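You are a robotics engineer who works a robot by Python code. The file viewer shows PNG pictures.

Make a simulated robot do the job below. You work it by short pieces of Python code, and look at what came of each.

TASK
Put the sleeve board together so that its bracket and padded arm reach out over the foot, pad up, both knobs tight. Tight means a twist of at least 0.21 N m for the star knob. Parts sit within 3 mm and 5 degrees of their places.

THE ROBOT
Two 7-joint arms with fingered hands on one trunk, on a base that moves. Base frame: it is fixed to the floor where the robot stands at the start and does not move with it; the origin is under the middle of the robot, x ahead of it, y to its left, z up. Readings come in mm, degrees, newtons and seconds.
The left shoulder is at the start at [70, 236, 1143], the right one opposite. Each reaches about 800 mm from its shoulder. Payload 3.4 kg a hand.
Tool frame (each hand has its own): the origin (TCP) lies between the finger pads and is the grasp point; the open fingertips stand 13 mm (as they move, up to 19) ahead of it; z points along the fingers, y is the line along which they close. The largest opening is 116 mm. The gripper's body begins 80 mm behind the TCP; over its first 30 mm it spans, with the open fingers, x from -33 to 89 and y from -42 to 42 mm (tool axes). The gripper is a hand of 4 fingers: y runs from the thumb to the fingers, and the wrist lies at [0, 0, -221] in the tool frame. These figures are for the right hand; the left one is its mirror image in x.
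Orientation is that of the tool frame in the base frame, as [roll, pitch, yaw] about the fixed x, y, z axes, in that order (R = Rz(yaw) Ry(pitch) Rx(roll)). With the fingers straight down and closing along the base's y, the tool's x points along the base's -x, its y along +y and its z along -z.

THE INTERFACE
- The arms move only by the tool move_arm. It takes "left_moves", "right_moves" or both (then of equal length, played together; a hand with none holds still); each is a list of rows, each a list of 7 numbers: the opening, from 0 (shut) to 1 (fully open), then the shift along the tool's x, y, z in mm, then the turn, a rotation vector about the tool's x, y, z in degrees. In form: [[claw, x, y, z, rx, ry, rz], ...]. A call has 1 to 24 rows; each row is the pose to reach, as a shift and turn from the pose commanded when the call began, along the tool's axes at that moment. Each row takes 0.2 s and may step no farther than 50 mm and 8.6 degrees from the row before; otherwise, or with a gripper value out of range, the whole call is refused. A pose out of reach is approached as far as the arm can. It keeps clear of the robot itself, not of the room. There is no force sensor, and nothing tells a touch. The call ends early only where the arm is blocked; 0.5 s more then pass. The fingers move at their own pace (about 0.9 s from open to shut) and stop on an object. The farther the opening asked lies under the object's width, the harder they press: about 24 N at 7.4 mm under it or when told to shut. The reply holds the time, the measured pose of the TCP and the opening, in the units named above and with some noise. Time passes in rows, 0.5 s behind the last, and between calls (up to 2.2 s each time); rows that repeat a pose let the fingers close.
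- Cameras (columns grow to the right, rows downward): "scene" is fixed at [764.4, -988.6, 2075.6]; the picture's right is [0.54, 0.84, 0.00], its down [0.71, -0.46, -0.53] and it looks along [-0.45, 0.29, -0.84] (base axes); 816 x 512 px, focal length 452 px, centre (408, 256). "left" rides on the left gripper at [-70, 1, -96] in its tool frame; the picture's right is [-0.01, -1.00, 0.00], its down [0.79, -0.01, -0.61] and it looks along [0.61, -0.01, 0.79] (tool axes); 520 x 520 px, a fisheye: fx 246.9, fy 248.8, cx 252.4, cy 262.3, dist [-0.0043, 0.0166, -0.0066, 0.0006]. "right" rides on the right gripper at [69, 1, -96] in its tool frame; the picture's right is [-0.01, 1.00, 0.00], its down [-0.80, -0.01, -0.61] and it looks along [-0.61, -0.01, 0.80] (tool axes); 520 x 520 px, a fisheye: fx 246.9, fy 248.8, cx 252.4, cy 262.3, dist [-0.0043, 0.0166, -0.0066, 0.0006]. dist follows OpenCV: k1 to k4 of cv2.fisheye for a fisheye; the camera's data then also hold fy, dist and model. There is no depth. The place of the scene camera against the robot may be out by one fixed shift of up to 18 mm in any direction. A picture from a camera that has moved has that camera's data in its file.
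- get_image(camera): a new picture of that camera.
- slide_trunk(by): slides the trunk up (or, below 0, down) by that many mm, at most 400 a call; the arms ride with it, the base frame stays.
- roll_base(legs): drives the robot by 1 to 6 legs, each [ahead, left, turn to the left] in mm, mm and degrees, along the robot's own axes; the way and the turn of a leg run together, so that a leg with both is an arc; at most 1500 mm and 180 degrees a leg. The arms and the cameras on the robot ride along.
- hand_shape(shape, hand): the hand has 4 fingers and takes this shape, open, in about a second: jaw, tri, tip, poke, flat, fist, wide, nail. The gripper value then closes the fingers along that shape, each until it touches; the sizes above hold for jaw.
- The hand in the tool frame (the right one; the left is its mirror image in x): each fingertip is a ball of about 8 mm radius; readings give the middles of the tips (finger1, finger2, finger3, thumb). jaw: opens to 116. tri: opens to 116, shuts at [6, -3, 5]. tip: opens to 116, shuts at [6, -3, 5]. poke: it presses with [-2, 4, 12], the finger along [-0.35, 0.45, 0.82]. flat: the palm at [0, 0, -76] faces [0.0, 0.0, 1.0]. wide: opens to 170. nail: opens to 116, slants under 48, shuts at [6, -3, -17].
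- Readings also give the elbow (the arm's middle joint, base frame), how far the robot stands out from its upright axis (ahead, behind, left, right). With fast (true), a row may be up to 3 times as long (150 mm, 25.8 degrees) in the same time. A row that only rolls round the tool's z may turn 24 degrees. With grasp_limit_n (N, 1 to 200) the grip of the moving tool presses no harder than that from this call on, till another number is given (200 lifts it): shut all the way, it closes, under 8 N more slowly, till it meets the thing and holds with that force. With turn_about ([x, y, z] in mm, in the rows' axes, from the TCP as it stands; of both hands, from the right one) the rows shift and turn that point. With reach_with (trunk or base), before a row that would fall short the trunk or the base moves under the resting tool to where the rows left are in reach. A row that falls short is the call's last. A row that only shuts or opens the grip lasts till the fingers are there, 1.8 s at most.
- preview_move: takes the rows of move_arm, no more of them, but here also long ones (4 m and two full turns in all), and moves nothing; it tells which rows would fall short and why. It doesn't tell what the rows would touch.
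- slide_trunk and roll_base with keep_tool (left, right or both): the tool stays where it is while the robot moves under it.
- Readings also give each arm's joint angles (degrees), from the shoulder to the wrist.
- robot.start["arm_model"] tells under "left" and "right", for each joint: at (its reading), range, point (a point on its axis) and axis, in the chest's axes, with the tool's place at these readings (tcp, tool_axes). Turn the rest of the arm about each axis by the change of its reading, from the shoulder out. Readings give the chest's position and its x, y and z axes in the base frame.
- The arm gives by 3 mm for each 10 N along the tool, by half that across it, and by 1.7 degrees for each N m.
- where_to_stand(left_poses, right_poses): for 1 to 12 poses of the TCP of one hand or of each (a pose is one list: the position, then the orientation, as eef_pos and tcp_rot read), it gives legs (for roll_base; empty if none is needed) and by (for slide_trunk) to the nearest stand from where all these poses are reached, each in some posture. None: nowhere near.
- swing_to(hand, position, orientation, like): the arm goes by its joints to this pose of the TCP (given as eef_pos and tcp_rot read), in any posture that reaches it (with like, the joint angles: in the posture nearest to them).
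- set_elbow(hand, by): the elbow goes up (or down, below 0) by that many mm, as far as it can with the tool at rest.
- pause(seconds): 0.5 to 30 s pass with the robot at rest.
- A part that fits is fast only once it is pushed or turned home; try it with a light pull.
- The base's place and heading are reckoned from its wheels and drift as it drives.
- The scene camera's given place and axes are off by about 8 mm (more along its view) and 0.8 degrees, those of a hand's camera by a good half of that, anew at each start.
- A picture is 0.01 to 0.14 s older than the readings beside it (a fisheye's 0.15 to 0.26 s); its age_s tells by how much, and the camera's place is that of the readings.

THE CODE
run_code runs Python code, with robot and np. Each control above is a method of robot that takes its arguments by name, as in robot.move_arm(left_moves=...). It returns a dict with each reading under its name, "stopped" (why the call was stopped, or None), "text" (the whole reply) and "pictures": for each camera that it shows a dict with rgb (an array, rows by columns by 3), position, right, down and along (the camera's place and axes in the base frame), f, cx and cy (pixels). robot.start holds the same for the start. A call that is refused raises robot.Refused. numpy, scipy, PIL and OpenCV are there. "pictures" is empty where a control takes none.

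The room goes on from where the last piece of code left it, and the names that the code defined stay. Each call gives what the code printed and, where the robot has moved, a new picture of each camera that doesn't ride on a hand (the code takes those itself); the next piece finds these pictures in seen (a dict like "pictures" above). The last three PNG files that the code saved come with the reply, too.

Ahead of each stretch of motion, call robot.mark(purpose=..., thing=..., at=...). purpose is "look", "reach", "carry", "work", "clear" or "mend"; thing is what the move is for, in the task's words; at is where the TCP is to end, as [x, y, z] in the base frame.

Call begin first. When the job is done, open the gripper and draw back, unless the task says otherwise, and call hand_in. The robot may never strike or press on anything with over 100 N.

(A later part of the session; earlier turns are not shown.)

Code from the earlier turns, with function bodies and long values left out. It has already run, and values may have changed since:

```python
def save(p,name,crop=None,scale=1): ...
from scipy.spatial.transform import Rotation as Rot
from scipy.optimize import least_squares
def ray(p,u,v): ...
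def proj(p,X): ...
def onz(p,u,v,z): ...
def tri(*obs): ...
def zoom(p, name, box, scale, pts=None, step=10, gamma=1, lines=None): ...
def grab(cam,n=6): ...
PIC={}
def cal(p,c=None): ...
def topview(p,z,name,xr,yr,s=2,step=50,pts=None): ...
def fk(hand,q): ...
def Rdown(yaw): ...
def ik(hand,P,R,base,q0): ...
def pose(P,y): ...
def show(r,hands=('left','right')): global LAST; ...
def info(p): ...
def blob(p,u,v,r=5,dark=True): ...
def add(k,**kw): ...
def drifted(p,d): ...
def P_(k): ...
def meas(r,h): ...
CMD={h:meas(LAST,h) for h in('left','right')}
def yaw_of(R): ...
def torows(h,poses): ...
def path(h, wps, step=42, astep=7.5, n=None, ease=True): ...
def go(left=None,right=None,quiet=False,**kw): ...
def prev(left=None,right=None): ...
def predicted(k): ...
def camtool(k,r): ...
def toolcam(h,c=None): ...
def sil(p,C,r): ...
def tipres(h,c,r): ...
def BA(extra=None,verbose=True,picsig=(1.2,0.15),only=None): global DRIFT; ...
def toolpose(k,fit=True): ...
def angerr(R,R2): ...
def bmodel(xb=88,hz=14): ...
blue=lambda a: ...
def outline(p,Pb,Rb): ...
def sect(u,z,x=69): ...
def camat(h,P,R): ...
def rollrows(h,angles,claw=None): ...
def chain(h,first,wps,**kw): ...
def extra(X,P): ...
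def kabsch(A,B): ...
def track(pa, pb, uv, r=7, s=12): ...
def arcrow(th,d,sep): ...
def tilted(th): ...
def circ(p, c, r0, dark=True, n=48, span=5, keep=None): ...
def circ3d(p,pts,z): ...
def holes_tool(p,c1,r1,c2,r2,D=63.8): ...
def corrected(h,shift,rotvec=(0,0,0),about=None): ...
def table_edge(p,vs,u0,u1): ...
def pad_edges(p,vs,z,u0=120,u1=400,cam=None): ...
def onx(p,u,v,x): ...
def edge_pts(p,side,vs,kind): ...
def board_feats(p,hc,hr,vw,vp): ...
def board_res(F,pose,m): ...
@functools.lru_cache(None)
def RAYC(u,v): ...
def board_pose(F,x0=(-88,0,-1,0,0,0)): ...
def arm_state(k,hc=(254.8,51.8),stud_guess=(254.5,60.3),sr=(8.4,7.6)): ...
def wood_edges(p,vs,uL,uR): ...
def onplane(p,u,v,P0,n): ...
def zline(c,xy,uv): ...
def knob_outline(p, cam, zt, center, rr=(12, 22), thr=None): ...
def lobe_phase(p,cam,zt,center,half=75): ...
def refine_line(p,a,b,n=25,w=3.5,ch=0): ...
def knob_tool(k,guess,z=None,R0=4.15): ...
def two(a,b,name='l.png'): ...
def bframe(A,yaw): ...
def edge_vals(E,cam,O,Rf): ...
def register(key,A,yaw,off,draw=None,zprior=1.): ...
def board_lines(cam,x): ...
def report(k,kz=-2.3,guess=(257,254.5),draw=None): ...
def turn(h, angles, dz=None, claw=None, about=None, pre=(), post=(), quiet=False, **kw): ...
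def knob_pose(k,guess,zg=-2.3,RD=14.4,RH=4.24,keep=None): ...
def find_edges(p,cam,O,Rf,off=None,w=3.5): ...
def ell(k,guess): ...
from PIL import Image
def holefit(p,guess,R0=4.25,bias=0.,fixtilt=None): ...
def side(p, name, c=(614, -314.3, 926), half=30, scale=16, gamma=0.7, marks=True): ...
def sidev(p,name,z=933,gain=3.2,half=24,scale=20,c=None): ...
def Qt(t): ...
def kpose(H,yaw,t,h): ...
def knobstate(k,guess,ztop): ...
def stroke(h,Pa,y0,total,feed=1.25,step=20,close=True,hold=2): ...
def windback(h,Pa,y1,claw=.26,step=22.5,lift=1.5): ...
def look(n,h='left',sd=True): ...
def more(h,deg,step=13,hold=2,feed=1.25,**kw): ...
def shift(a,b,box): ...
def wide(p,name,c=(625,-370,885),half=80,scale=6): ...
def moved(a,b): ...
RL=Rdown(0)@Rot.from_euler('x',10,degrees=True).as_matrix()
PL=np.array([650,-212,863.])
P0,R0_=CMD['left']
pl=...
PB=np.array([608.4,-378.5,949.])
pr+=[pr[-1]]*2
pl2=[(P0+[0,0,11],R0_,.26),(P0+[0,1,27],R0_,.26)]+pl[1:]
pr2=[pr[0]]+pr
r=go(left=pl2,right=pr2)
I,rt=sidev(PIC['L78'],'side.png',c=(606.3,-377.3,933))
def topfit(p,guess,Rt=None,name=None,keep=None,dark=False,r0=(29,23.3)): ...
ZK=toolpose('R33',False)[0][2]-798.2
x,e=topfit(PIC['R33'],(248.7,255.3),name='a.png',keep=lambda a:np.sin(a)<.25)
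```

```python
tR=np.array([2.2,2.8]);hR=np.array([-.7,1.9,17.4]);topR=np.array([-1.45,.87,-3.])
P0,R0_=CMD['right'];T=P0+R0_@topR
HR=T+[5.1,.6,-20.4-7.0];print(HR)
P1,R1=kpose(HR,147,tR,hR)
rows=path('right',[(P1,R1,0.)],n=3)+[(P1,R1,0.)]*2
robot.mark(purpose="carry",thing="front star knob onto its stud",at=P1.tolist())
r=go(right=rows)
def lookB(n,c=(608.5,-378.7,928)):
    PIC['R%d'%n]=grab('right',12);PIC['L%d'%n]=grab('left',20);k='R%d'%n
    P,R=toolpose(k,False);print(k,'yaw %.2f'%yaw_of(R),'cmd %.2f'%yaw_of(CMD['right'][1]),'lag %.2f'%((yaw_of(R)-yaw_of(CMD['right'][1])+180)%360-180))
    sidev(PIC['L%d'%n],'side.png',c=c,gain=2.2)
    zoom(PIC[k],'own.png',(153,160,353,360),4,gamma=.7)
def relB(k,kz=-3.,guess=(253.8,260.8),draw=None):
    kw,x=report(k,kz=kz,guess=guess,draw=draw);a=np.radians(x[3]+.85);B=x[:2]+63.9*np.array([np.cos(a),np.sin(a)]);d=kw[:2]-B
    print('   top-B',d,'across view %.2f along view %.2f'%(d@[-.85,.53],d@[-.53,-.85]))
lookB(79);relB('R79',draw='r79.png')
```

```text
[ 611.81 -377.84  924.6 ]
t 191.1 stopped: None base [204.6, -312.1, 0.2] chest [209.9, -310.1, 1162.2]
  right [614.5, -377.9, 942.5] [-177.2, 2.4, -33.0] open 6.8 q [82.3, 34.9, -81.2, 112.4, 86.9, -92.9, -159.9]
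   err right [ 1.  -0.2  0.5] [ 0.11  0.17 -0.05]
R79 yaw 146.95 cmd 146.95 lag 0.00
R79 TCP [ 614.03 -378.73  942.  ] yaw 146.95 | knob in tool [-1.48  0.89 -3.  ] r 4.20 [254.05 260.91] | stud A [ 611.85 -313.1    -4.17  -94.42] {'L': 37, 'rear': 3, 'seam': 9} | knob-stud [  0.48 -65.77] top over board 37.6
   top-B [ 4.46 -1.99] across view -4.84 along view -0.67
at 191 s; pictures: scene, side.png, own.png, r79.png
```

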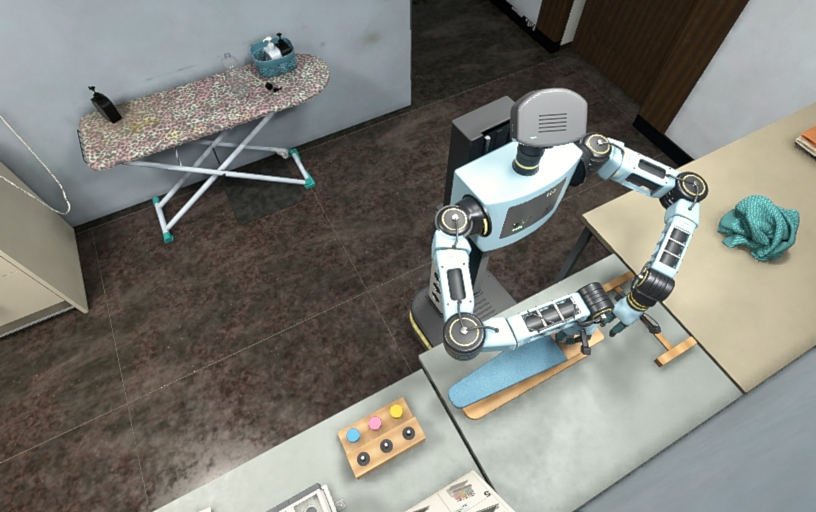

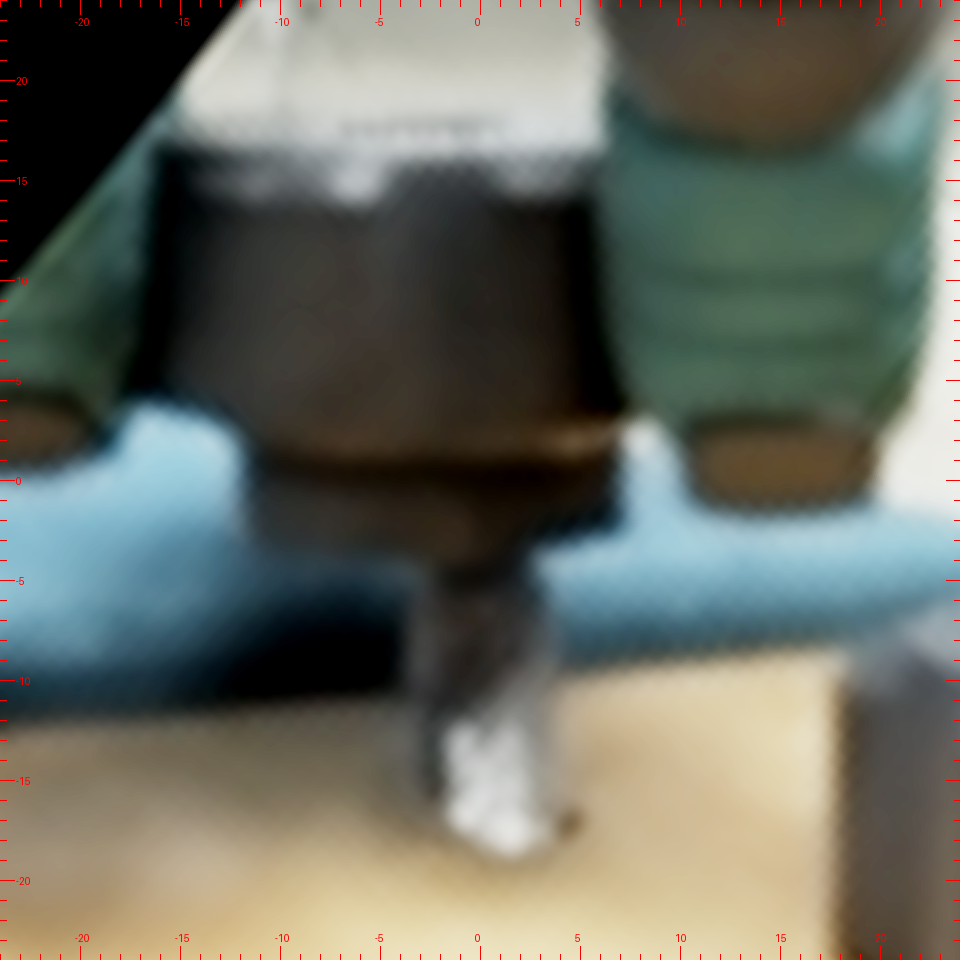

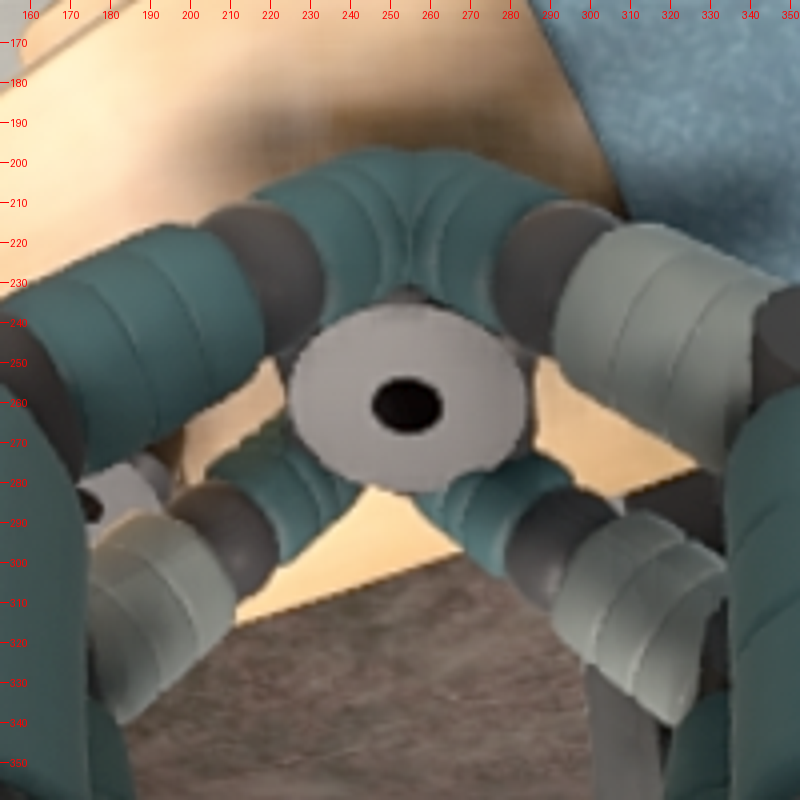

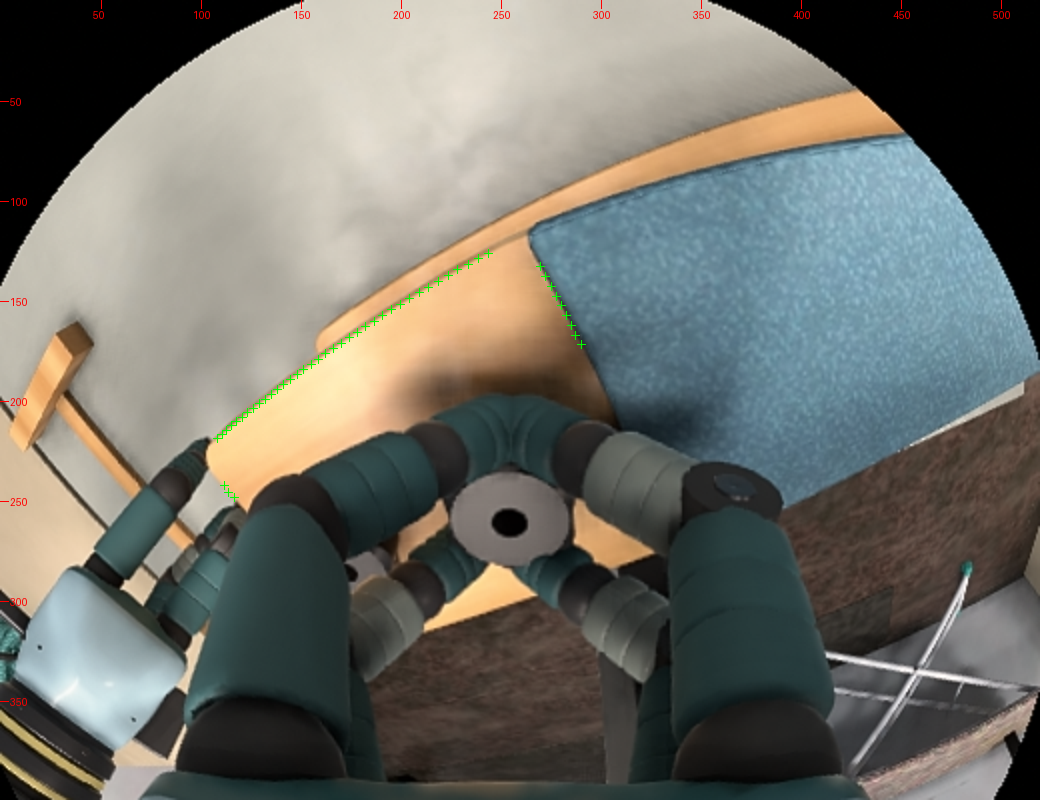

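```python
r=robot.pause(seconds=.5);LAST=r;print(r['right_eef_pos'],CMD['right'][0])
lookB(80);relB('R80',draw='r79.png')
p=PIC['R80'];print('knob A hole',circ(p,(174,287),(7,5),span=2.5,keep=lambda a:np.cos(a)>.1))
```

```text
[614.3, -377.9, 942.0] [ 613.53 -377.71  942.03]
R80 yaw 146.94 cmd 146.95 lag -0.00
R80 TCP [ 613.84 -378.77  941.48] yaw 146.94 | knob in tool [-1.49  0.89 -3.  ] r 4.20 [254.05 260.91] | stud A [ 611.99 -313.16   -4.18  -94.43] {'L': 37, 'rear': 4, 'seam': 9} | knob-stud [  0.14 -65.73] top over board 37.1
   top-B [ 4.14 -1.96] across view -4.55 along view -0.53
knob A hole [[178.9  287.  ]
 [178.8  287.63]
 [178.53 288.21]
 [178.12 288.7 ]
 [177.63 289.09]
 [177.1  289.38]
 [176.87 289.87]
 [176.33 290.04]
 [175.92 290.32]
 [175.41 290.41]
 [174.98 290.66]
 [174.49 290.69]
 [174.56 282.72]
 [175.03 283.15]
 [175.49 283.41]
 [175.82 283.85]
 [176.09 284.28]
 [176.73 284.27]
 [177.1  284.62]
 [177.63 284.91]
 [178.12 285.3 ]
 [178.53 285.79]
 [178.8  286.37]]
at 192 s; pictures: scene, side.png, own.png, r79.png
```

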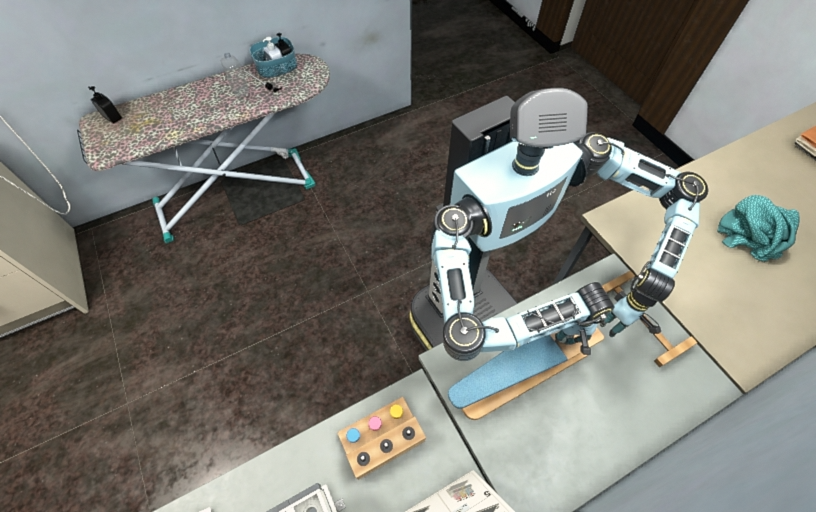

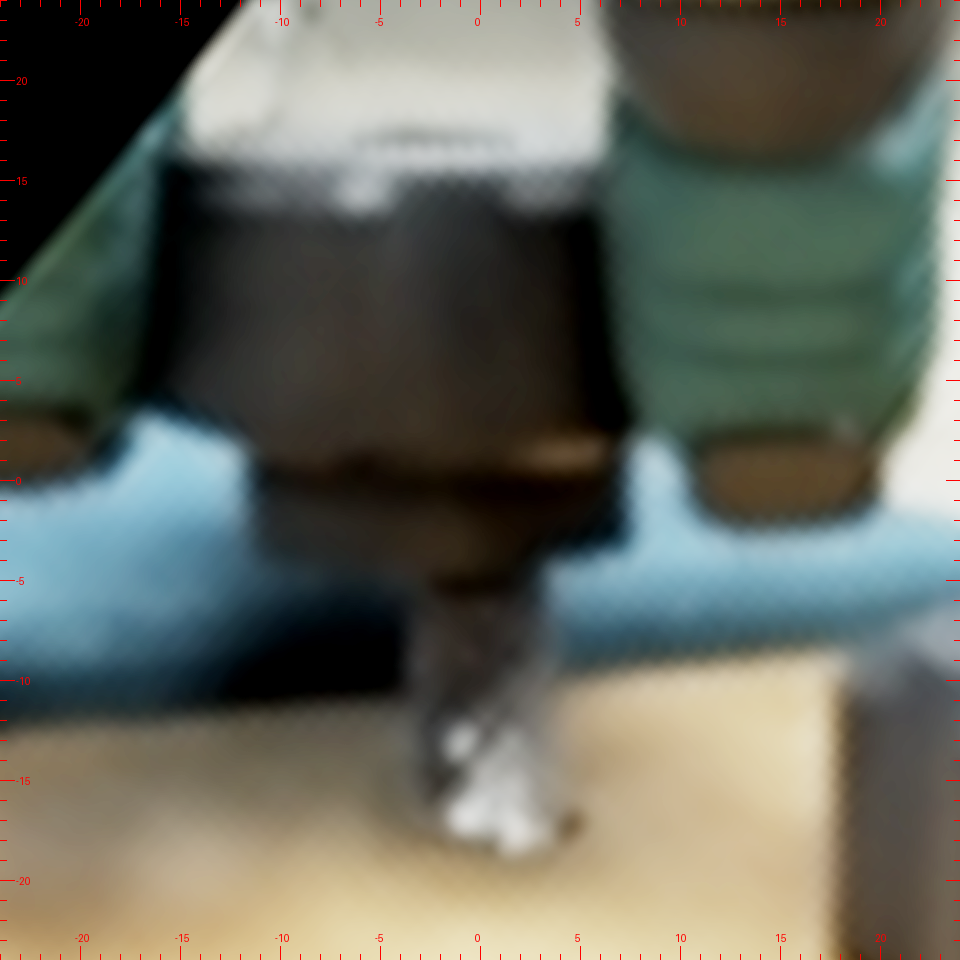

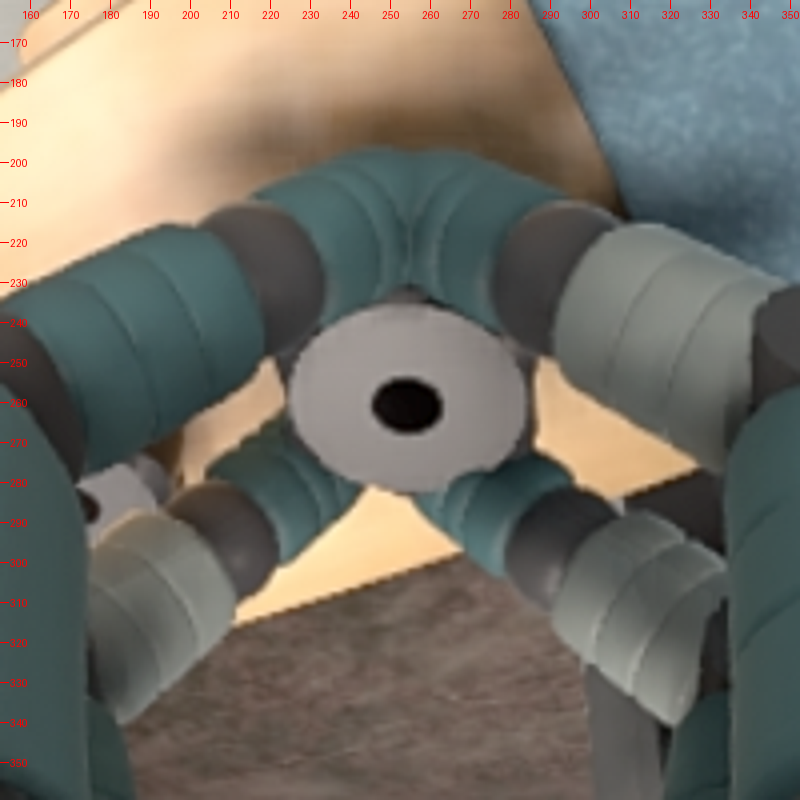

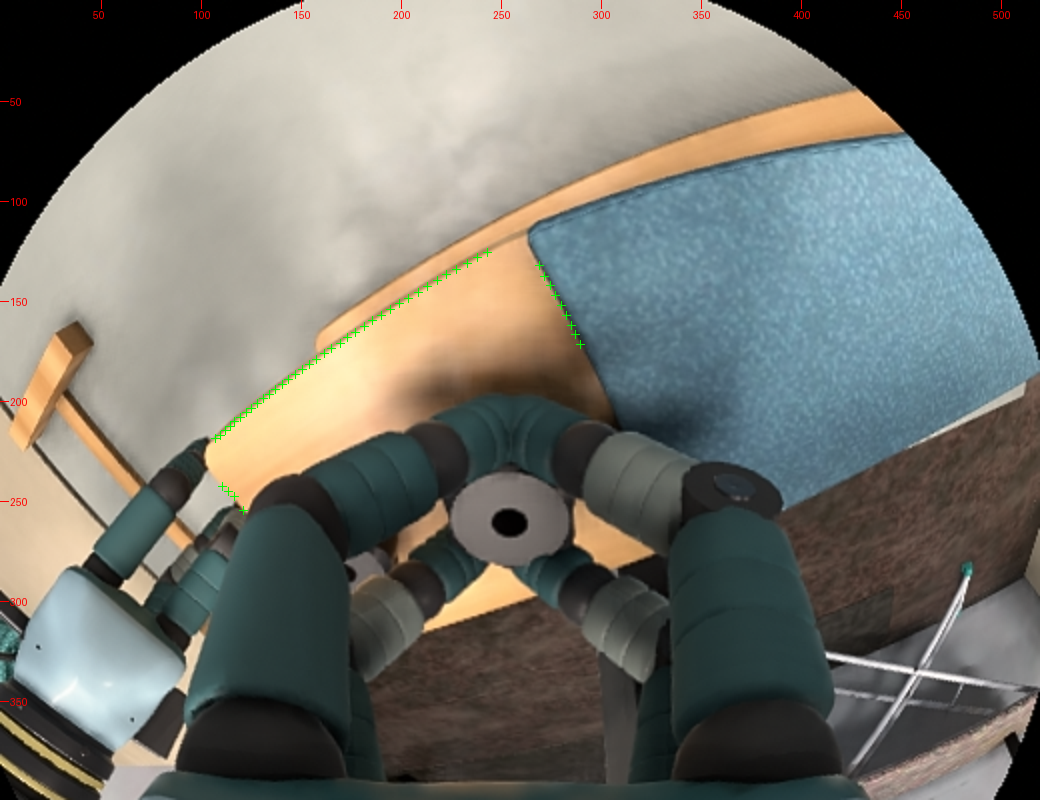

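```python
p=PIC['R80'];c=cal(p);P,R=toolpose('R80',False);kw=P+R@np.array([-1.49,.89,-3.])
e=circ(p,(174,287),(7,5),span=2.5,keep=lambda a:np.cos(a)>.1)
# heights of both knob tops from the side view
l=cal(PIC['L80'])
zoom(PIC['L80'],'a.png',(410,295,520,385),10,gamma=.7)
for dz in(16,17,18,19):
    Q=np.array([onz(c,u,v,kw[2]-dz)[:2] for u,v in e]);s=least_squares(lambda x:np.linalg.norm(Q-x,axis=1)-4.25,Q.mean(0)+[0,3])
    a=np.radians(-93.6);B=s.x+63.9*np.array([np.cos(a),np.sin(a)]);d=kw[:2]-B;print(dz,s.x,d,'across %.2f along %.2f'%(d@[-.85,.53],d@[-.53,-.85]))
zoom(p,'b.png',(160,260,210,305),18,pts=e)
```

```text
16 [ 611.77 -314.22] [ 4.37 -0.9 ] across -4.19 along -1.55
17 [ 611.17 -313.24] [ 4.97 -1.88] across -5.22 along -1.03
18 [ 610.57 -312.25] [ 5.57 -2.87] across -6.26 along -0.52
19 [ 609.97 -311.27] [ 6.17 -3.85] across -7.29 along 0.00
at 192 s; pictures: a.png, b.png
```

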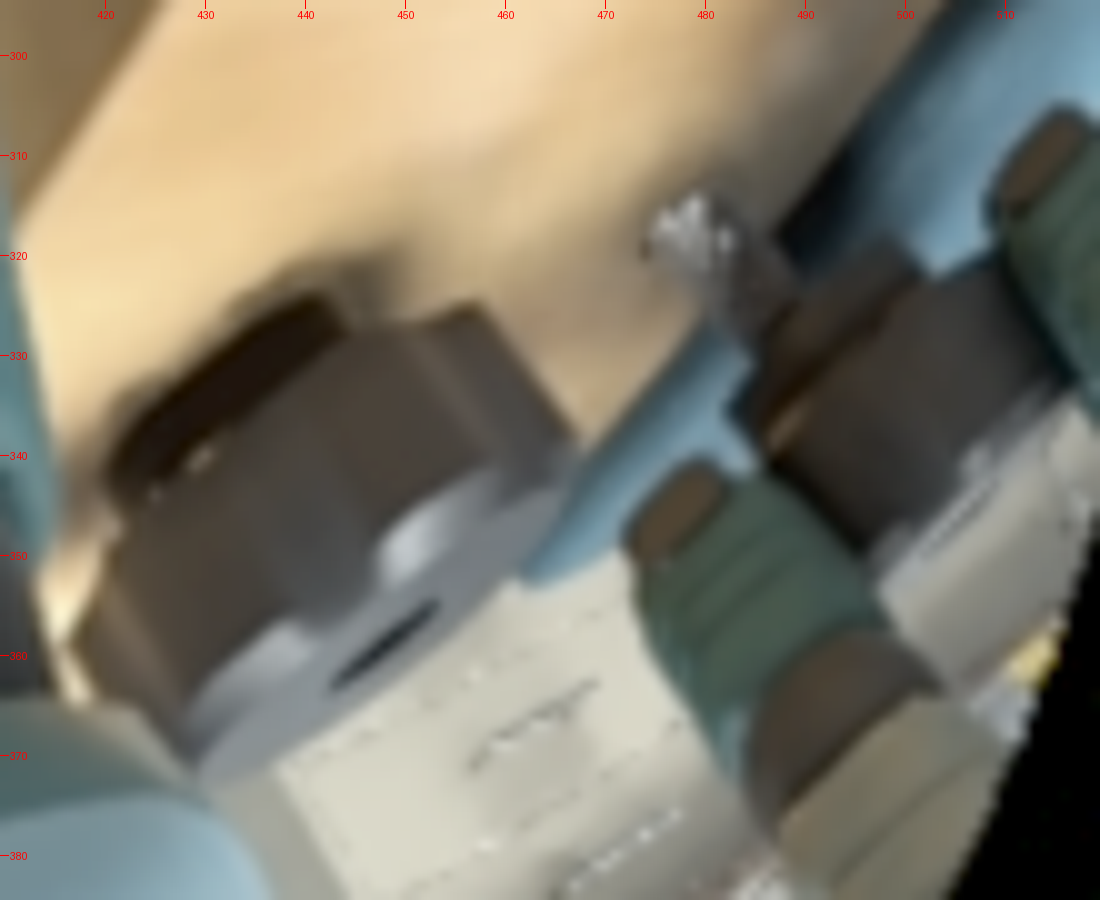

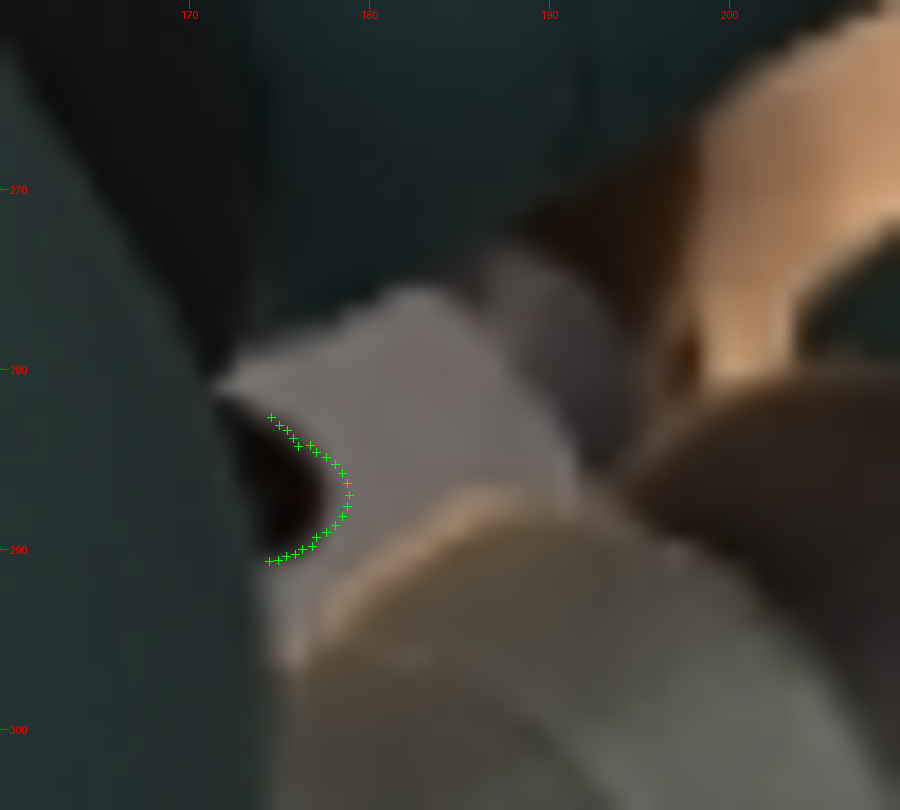

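```python
HR=HR+[-1.35,.8,0]
rows=[kpose(HR+[0,0,dz],147,tR,hR)+(0.,) for dz in(.3,0,-1.5,-3,-3.8,-3.8,-3.8,-3.8)]
robot.mark(purpose="carry",thing="front star knob onto its stud",at=rows[-1][0].tolist())
r=go(right=rows);print(r['right_fingertips'])
lookB(81);relB('R81')
```

```text
t 193.3 stopped: None base [204.6, -312.1, 0.2] chest [209.3, -310.6, 1160.6]
  right [612.6, -375.3, 939.0] [-177.3, 2.4, -33.0] open 6.8 q [81.9, 34.8, -81.5, 112.5, 86.5, -92.7, -159.8]
   err right [0.4 1.6 0.8] [ 0.03  0.22 -0.05]
[[18.9, 3.0, 1.7], [-18.4, 7.7, 1.0], [-19.1, -12.7, 2.9], [18.8, -2.8, 0.5]]
R81 yaw 146.95 cmd 146.95 lag 0.01
R81 TCP [ 612.76 -377.36  940.29] yaw 146.95 | knob in tool [-1.59  0.79 -3.  ] r 4.24 [253.92 261.04] | stud A [ 612.4  -312.16   -2.67  -94.41] {'L': 37, 'rear': 3, 'seam': 9} | knob-stud [ -1.37 -65.18] top over board 34.4
   top-B [ 2.59 -1.41] across view -2.95 along view -0.18
at 193 s; pictures: scene, side.png, own.png
```

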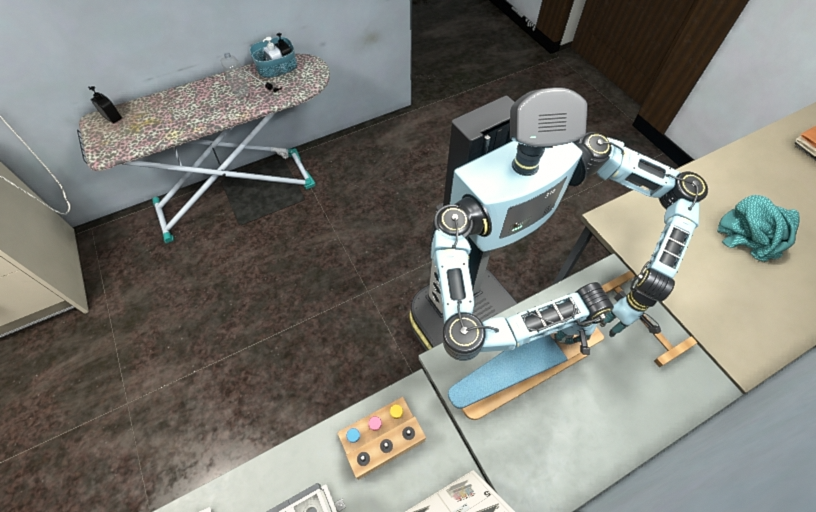

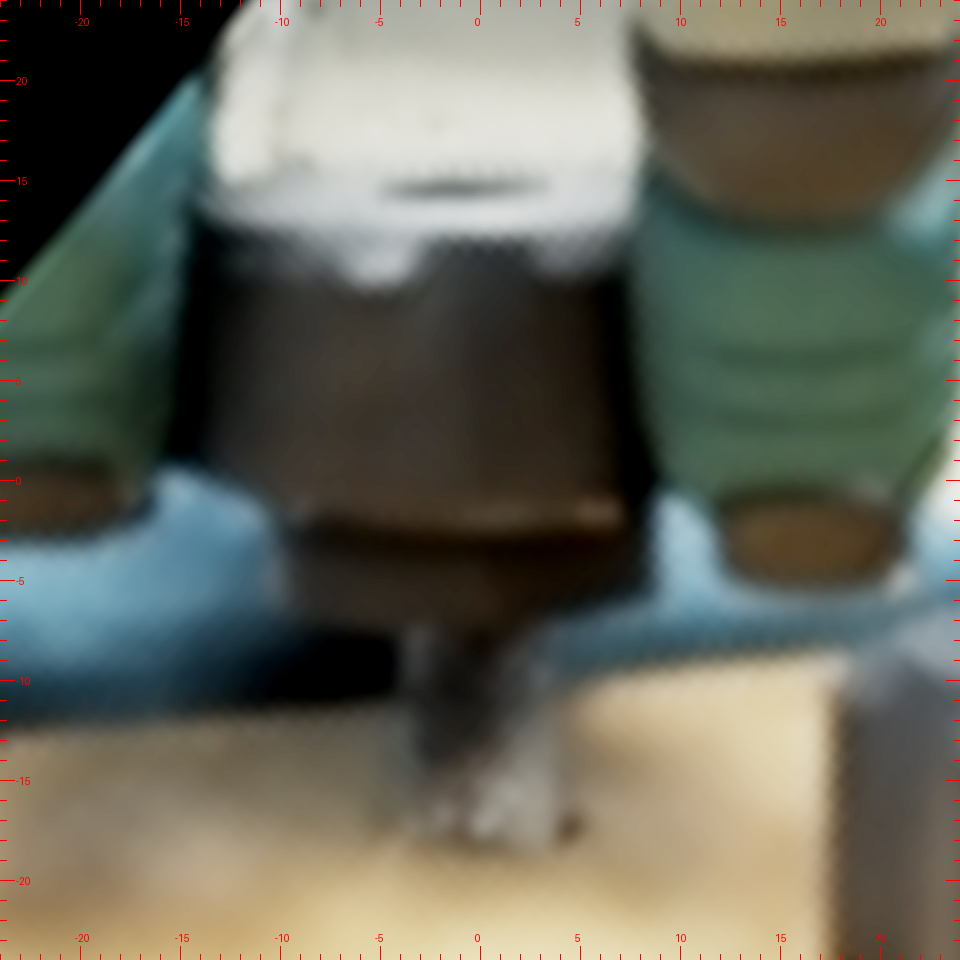

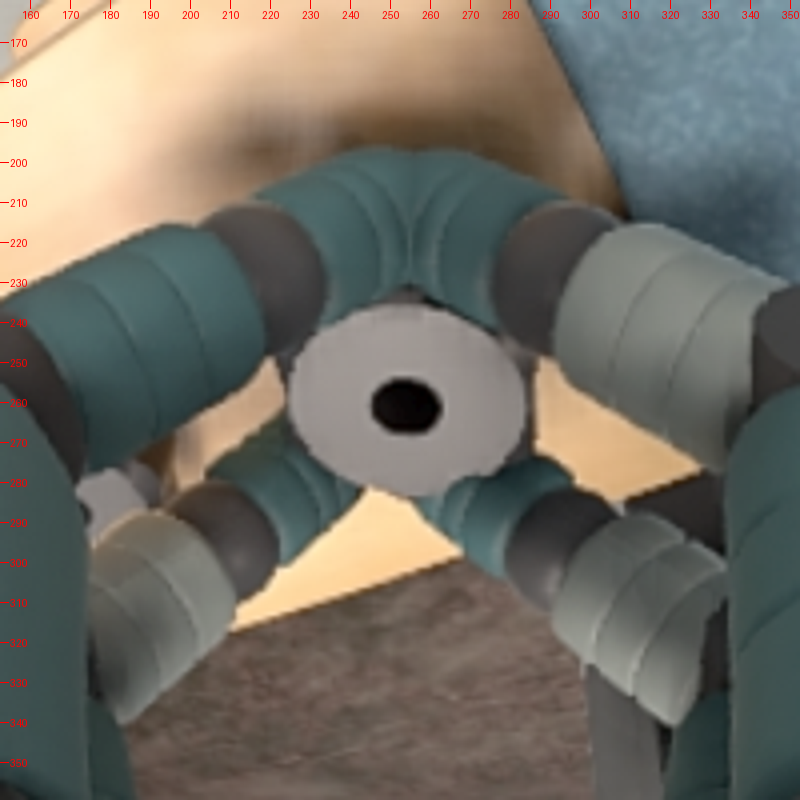

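```python
for k in('R78','R80','R81'):
    print(k,topfit(PIC[k],(253.9,260.9),Rt=13.94,keep=lambda a:not(.5<a<2.0)))
```

```text
R78 (array([-1.32,  0.9 , -3.21,  1.51,  3.39, 14.3 ,  4.21]), 0.06)
R80 (array([-1.3 ,  0.9 , -3.29,  1.41,  3.33, 14.28,  4.23]), 0.061)
R81 (array([-1.32,  0.77, -3.44,  0.91,  4.51, 14.3 ,  4.24]), 0.064)
at 193 s; pictures: none, as the robot has not moved
```

```python
P0,R0_=CMD['right'];tR=np.array([1.4,3.9]);hR=np.array([-.9,2.1,17.1])
HR=P0+R0_@hR+[-.65,-.2,0];print(HR)
rows=[kpose(HR+[0,0,dz],147-a,tR,hR)+(0.,) for dz,a in((0,2),(-.7,8),(-1.6,14),(-2.6,19),(-3.2,22),(-3.2,22),(-3.2,22),(-3.2,22))]
robot.mark(purpose="carry",thing="front star knob onto its stud",at=rows[-1][0].tolist())
r=go(right=rows);print(r['right_fingertips'])
lookB(82);print(topfit(PIC['R82'],(253.9,260.9),Rt=13.94,keep=lambda a:not(.5<a<2.0)))
```

```text
[ 609.54 -377.32  921.1 ]
t 195.0 stopped: None base [204.6, -312.1, 0.2] chest [209.4, -309.5, 1160.4]
  right [611.2, -377.0, 934.7] [-176.3, 1.5, -54.9] open 6.8 q [80.8, 35.7, -81.3, 115.3, 83.0, -92.3, -136.4]
   err right [ 0.1  0.9 -0.4] [-0.03  0.22  0.06]
[[18.9, 3.0, 1.7], [-18.4, 7.7, 1.0], [-19.1, -12.7, 2.9], [19.1, -3.2, 1.1]]
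R82 yaw 125.12 cmd 124.95 lag 0.16
(array([-1.42,  1.03, -3.17,  1.3 ,  3.86, 14.3 ,  4.25]), 0.07)
at 195 s; pictures: scene, side.png, own.png
```

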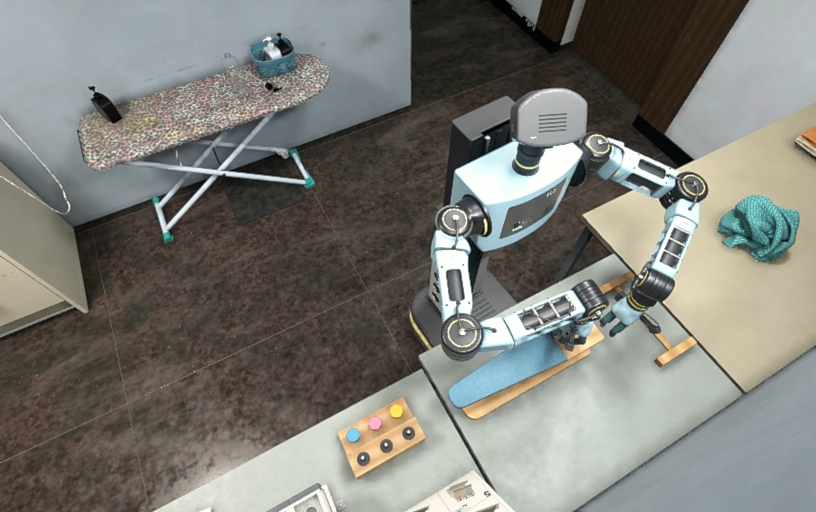

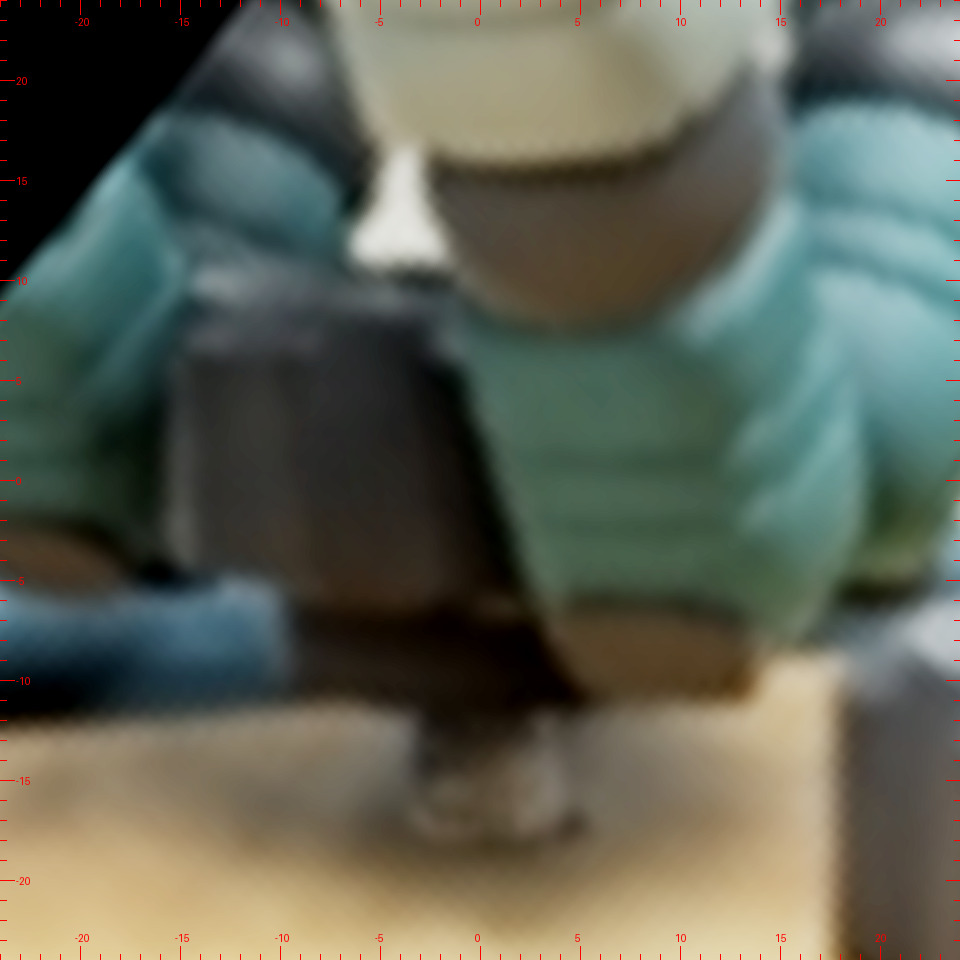

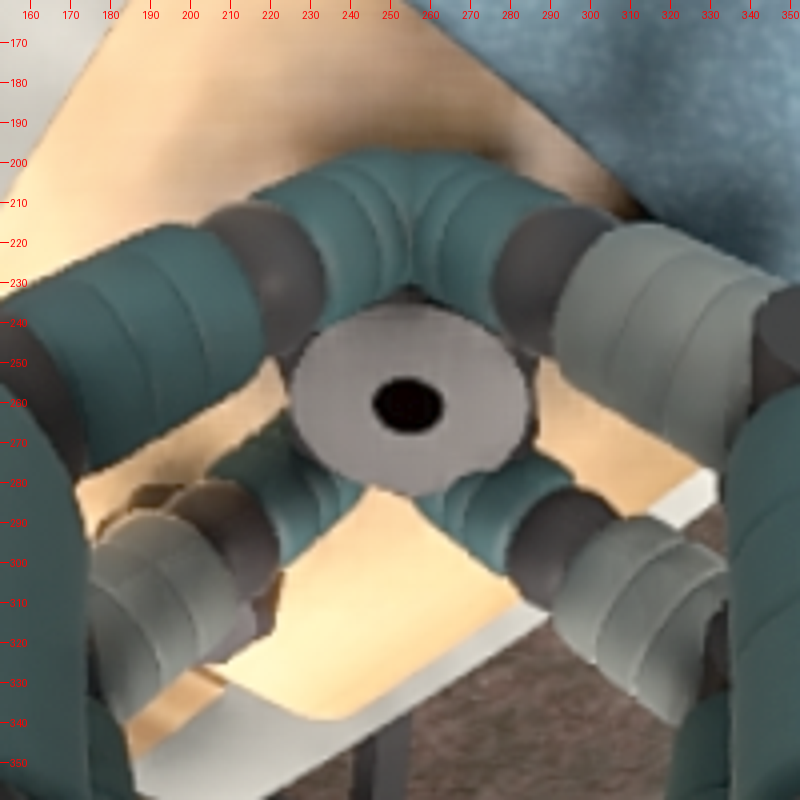

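```python
P0,R0_=CMD['right'];Pb=np.array([609.8,-377.3,936.5])
rows=[(P0,R0_,.24),((P0+Pb)/2,Rdown(125)@Qt(tR*.5).T,.24),(Pb,Rdown(125),.24),(Pb,Rdown(125),.24),(Pb,Rdown(125),.24),(Pb,Rdown(125),.24)]
robot.mark(purpose="reach",thing="front star knob (upright grip for screwing)",at=Pb.tolist())
r=go(right=rows);print(r['right_fingertips'])
lookB(83)
```

```text
t 197.0 stopped: None base [204.6, -312.1, 0.2] chest [209.4, -309.5, 1160.4]
  right [609.4, -377.5, 936.4] [179.5, 0.1, -54.8] open 29.1 q [81.9, 32.4, -82.0, 111.9, 85.1, -96.0, -136.2]
   err right [-0.4 -0.2 -0.1] [-0.21  0.47  0.2 ]
[[19.1, 21.9, 5.3], [-19.6, 22.1, 4.5], [-18.6, -21.8, 4.5], [17.9, -22.4, 4.0]]
R83 yaw 125.17 cmd 125.00 lag 0.17
at 197 s; pictures: scene, side.png, own.png
```

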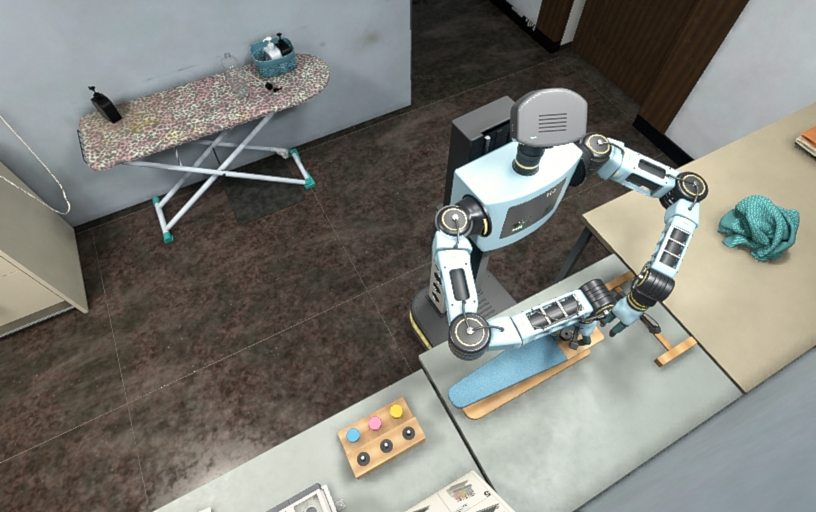

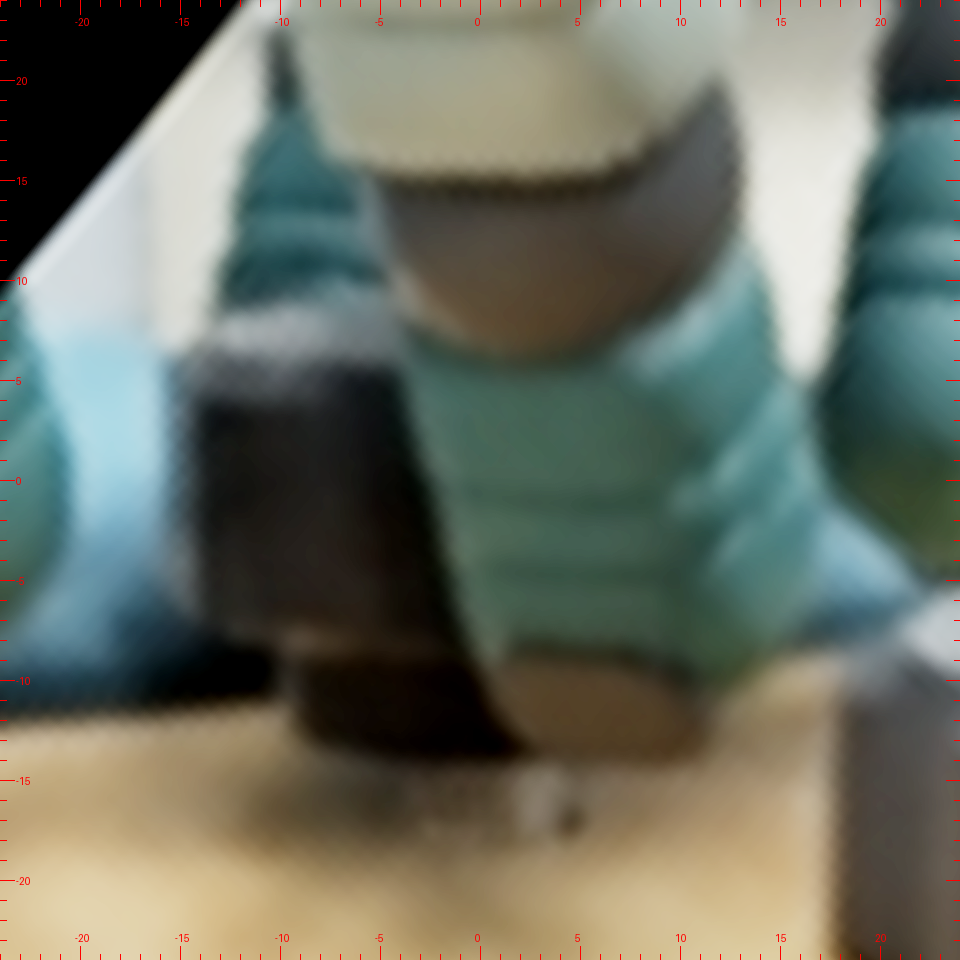

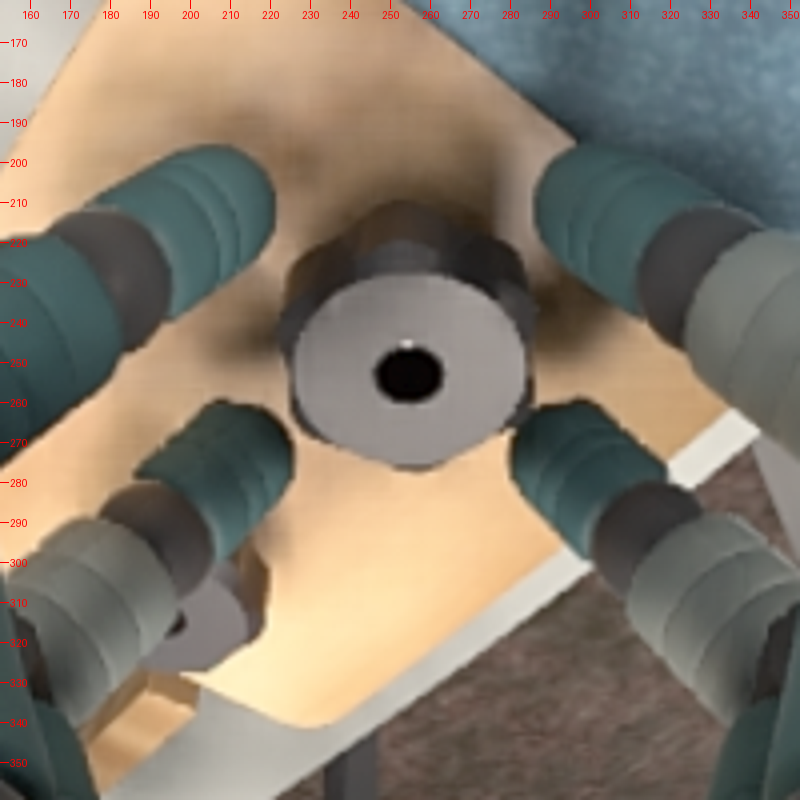

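```python
Pb=np.array([609.6,-377.5,937.5])
rows=[(Pb,Rdown(125),.24),(Pb,Rdown(125),0.)]
st=stroke('right',Pb,125,300,close=False,step=18,hold=2)
rows+=[(p-[0,0,min(3.2,1.1*(i+1))],R,c) for i,(p,R,c) in enumerate(st)]
robot.mark(purpose="work",thing="front star knob (screw it down)",at=rows[-1][0].tolist())
r=go(right=rows,grasp_limit_n=12);print(r['right_fingertips'])
lookB(84)
```

```text
t 202.5 stopped: None base [204.6, -312.2, 0.2] chest [209.6, -311.3, 1158.9]
  right [609.8, -378.9, 935.0] [-180.0, 0.3, 5.1] open 9.5 q [71.1, 30.3, -70.6, 112.1, 78.2, -104.7, 162.6]
   err right [ 0.2 -1.4  1.7] [-0.03  0.3   0.1 ]
[[19.8, 7.1, 4.3], [-18.9, 12.1, 3.9], [-18.6, -12.6, 3.9], [19.2, -8.2, 2.0]]
R84 yaw -174.89 cmd -175.00 lag 0.11
at 203 s; pictures: scene, side.png, own.png
```

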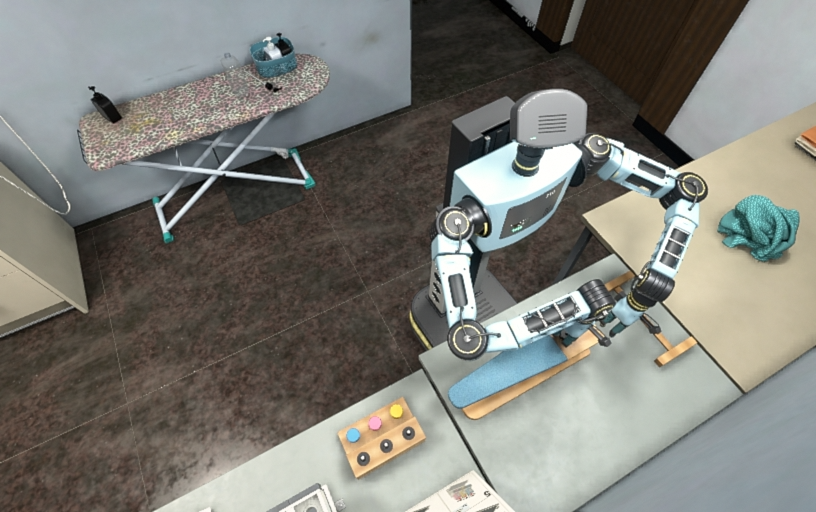

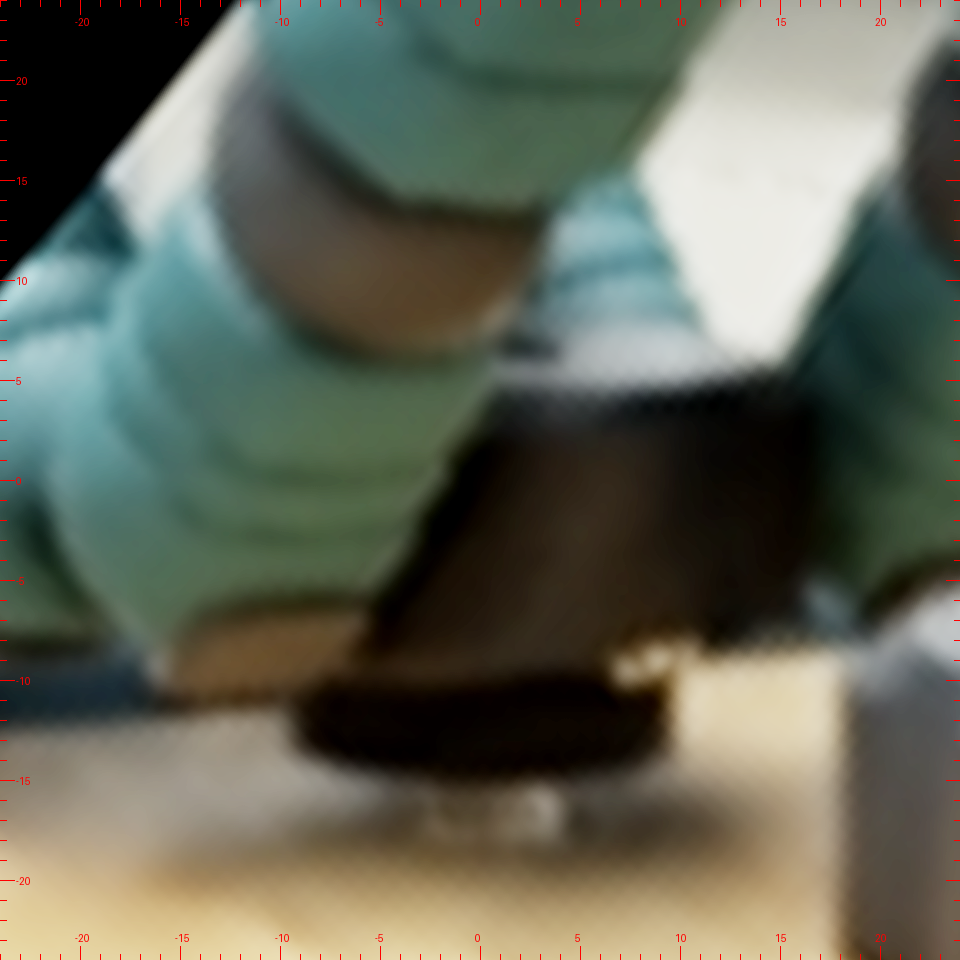

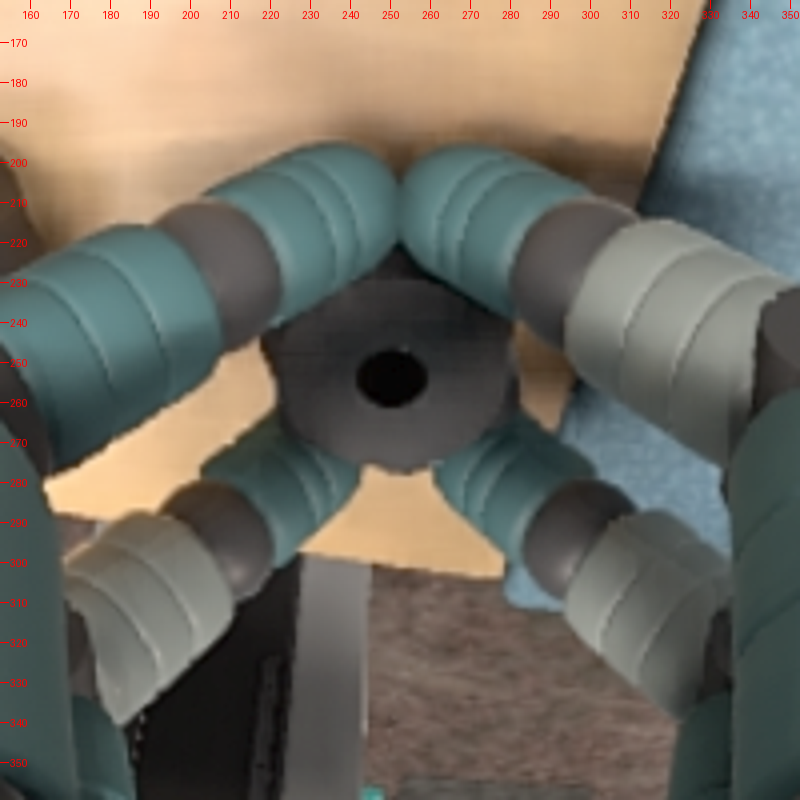

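```python
def cycle(h,name,Pa,y0,total,press=2.,claw=.25,step=21,hold=0,**kw):
    P0,R0_=CMD[h]
    rows=windback(h,Pa,y0,claw=claw)[:-2];rows[0]=(P0+[0,0,min(1.5,max(0,Pa[2]-P0[2]))],R0_,claw);rows.insert(1,(rows[0][0]+[0,0,.3],R0_,claw))
    robot.mark(purpose="reach",thing=name+" (new grip for the next stroke)",at=list(map(float,Pa)))
    r=go(**{h:rows},quiet=True)
    if r['stopped']: return r
    k=h[0].upper()+'open';PIC[k]=grab(h,3)
    st=stroke(h,Pa,y0,total,close=False,step=step,hold=hold)
    rows=[(Pa,Rdown(y0),0.)]+[(p-[0,0,min(press,1.*(i+1))],R,c) for i,(p,R,c) in enumerate(st)]
    robot.mark(purpose="work",thing=name+" (screw it down)",at=rows[-1][0].tolist())
    r=go(**{h:rows},**kw);print(r[h+'_fingertips']);return r
r=cycle('right','front star knob',np.array([609.4,-377.0,937.0]),130,306)
zoom(PIC['Ropen'],'open.png',(153,160,353,360),4,gamma=.7)
r=cycle('right','front star knob',np.array([609.4,-377.0,936.0]),130,306,hold=1)
lookB(85)
```

```text
t 211.1 stopped: None base [204.6, -312.1, 0.2] chest [210.3, -310.7, 1158.9]
  right [608.8, -377.8, 935.1] [179.8, 0.0, 3.9] open 9.0 q [74.5, 31.0, -74.4, 112.3, 80.1, -101.9, 164.7]
   err right [-0.6 -0.8  1.2] [-0.2  -0.01 -0.1 ]
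[[18.5, 9.9, 4.4], [-19.0, 11.1, 3.6], [-19.7, -9.9, 3.8], [19.1, -7.2, 2.7]]
t 219.7 stopped: None base [204.6, -312.1, 0.2] chest [209.2, -309.3, 1159.0]
  right [607.7, -377.4, 934.3] [179.8, 0.1, 3.9] open 8.3 q [73.2, 30.7, -73.4, 112.1, 79.2, -102.7, 164.3]
   err right [-1.7 -0.4  1.4] [-0.21  0.09 -0.1 ]
[[19.0, 10.8, 4.3], [-18.7, 10.6, 2.8], [-19.3, -9.3, 4.5], [19.3, -9.4, 3.4]]
R85 yaw -176.11 cmd -176.00 lag -0.11
at 220 s; pictures: scene, open.png, side.png, own.png
```

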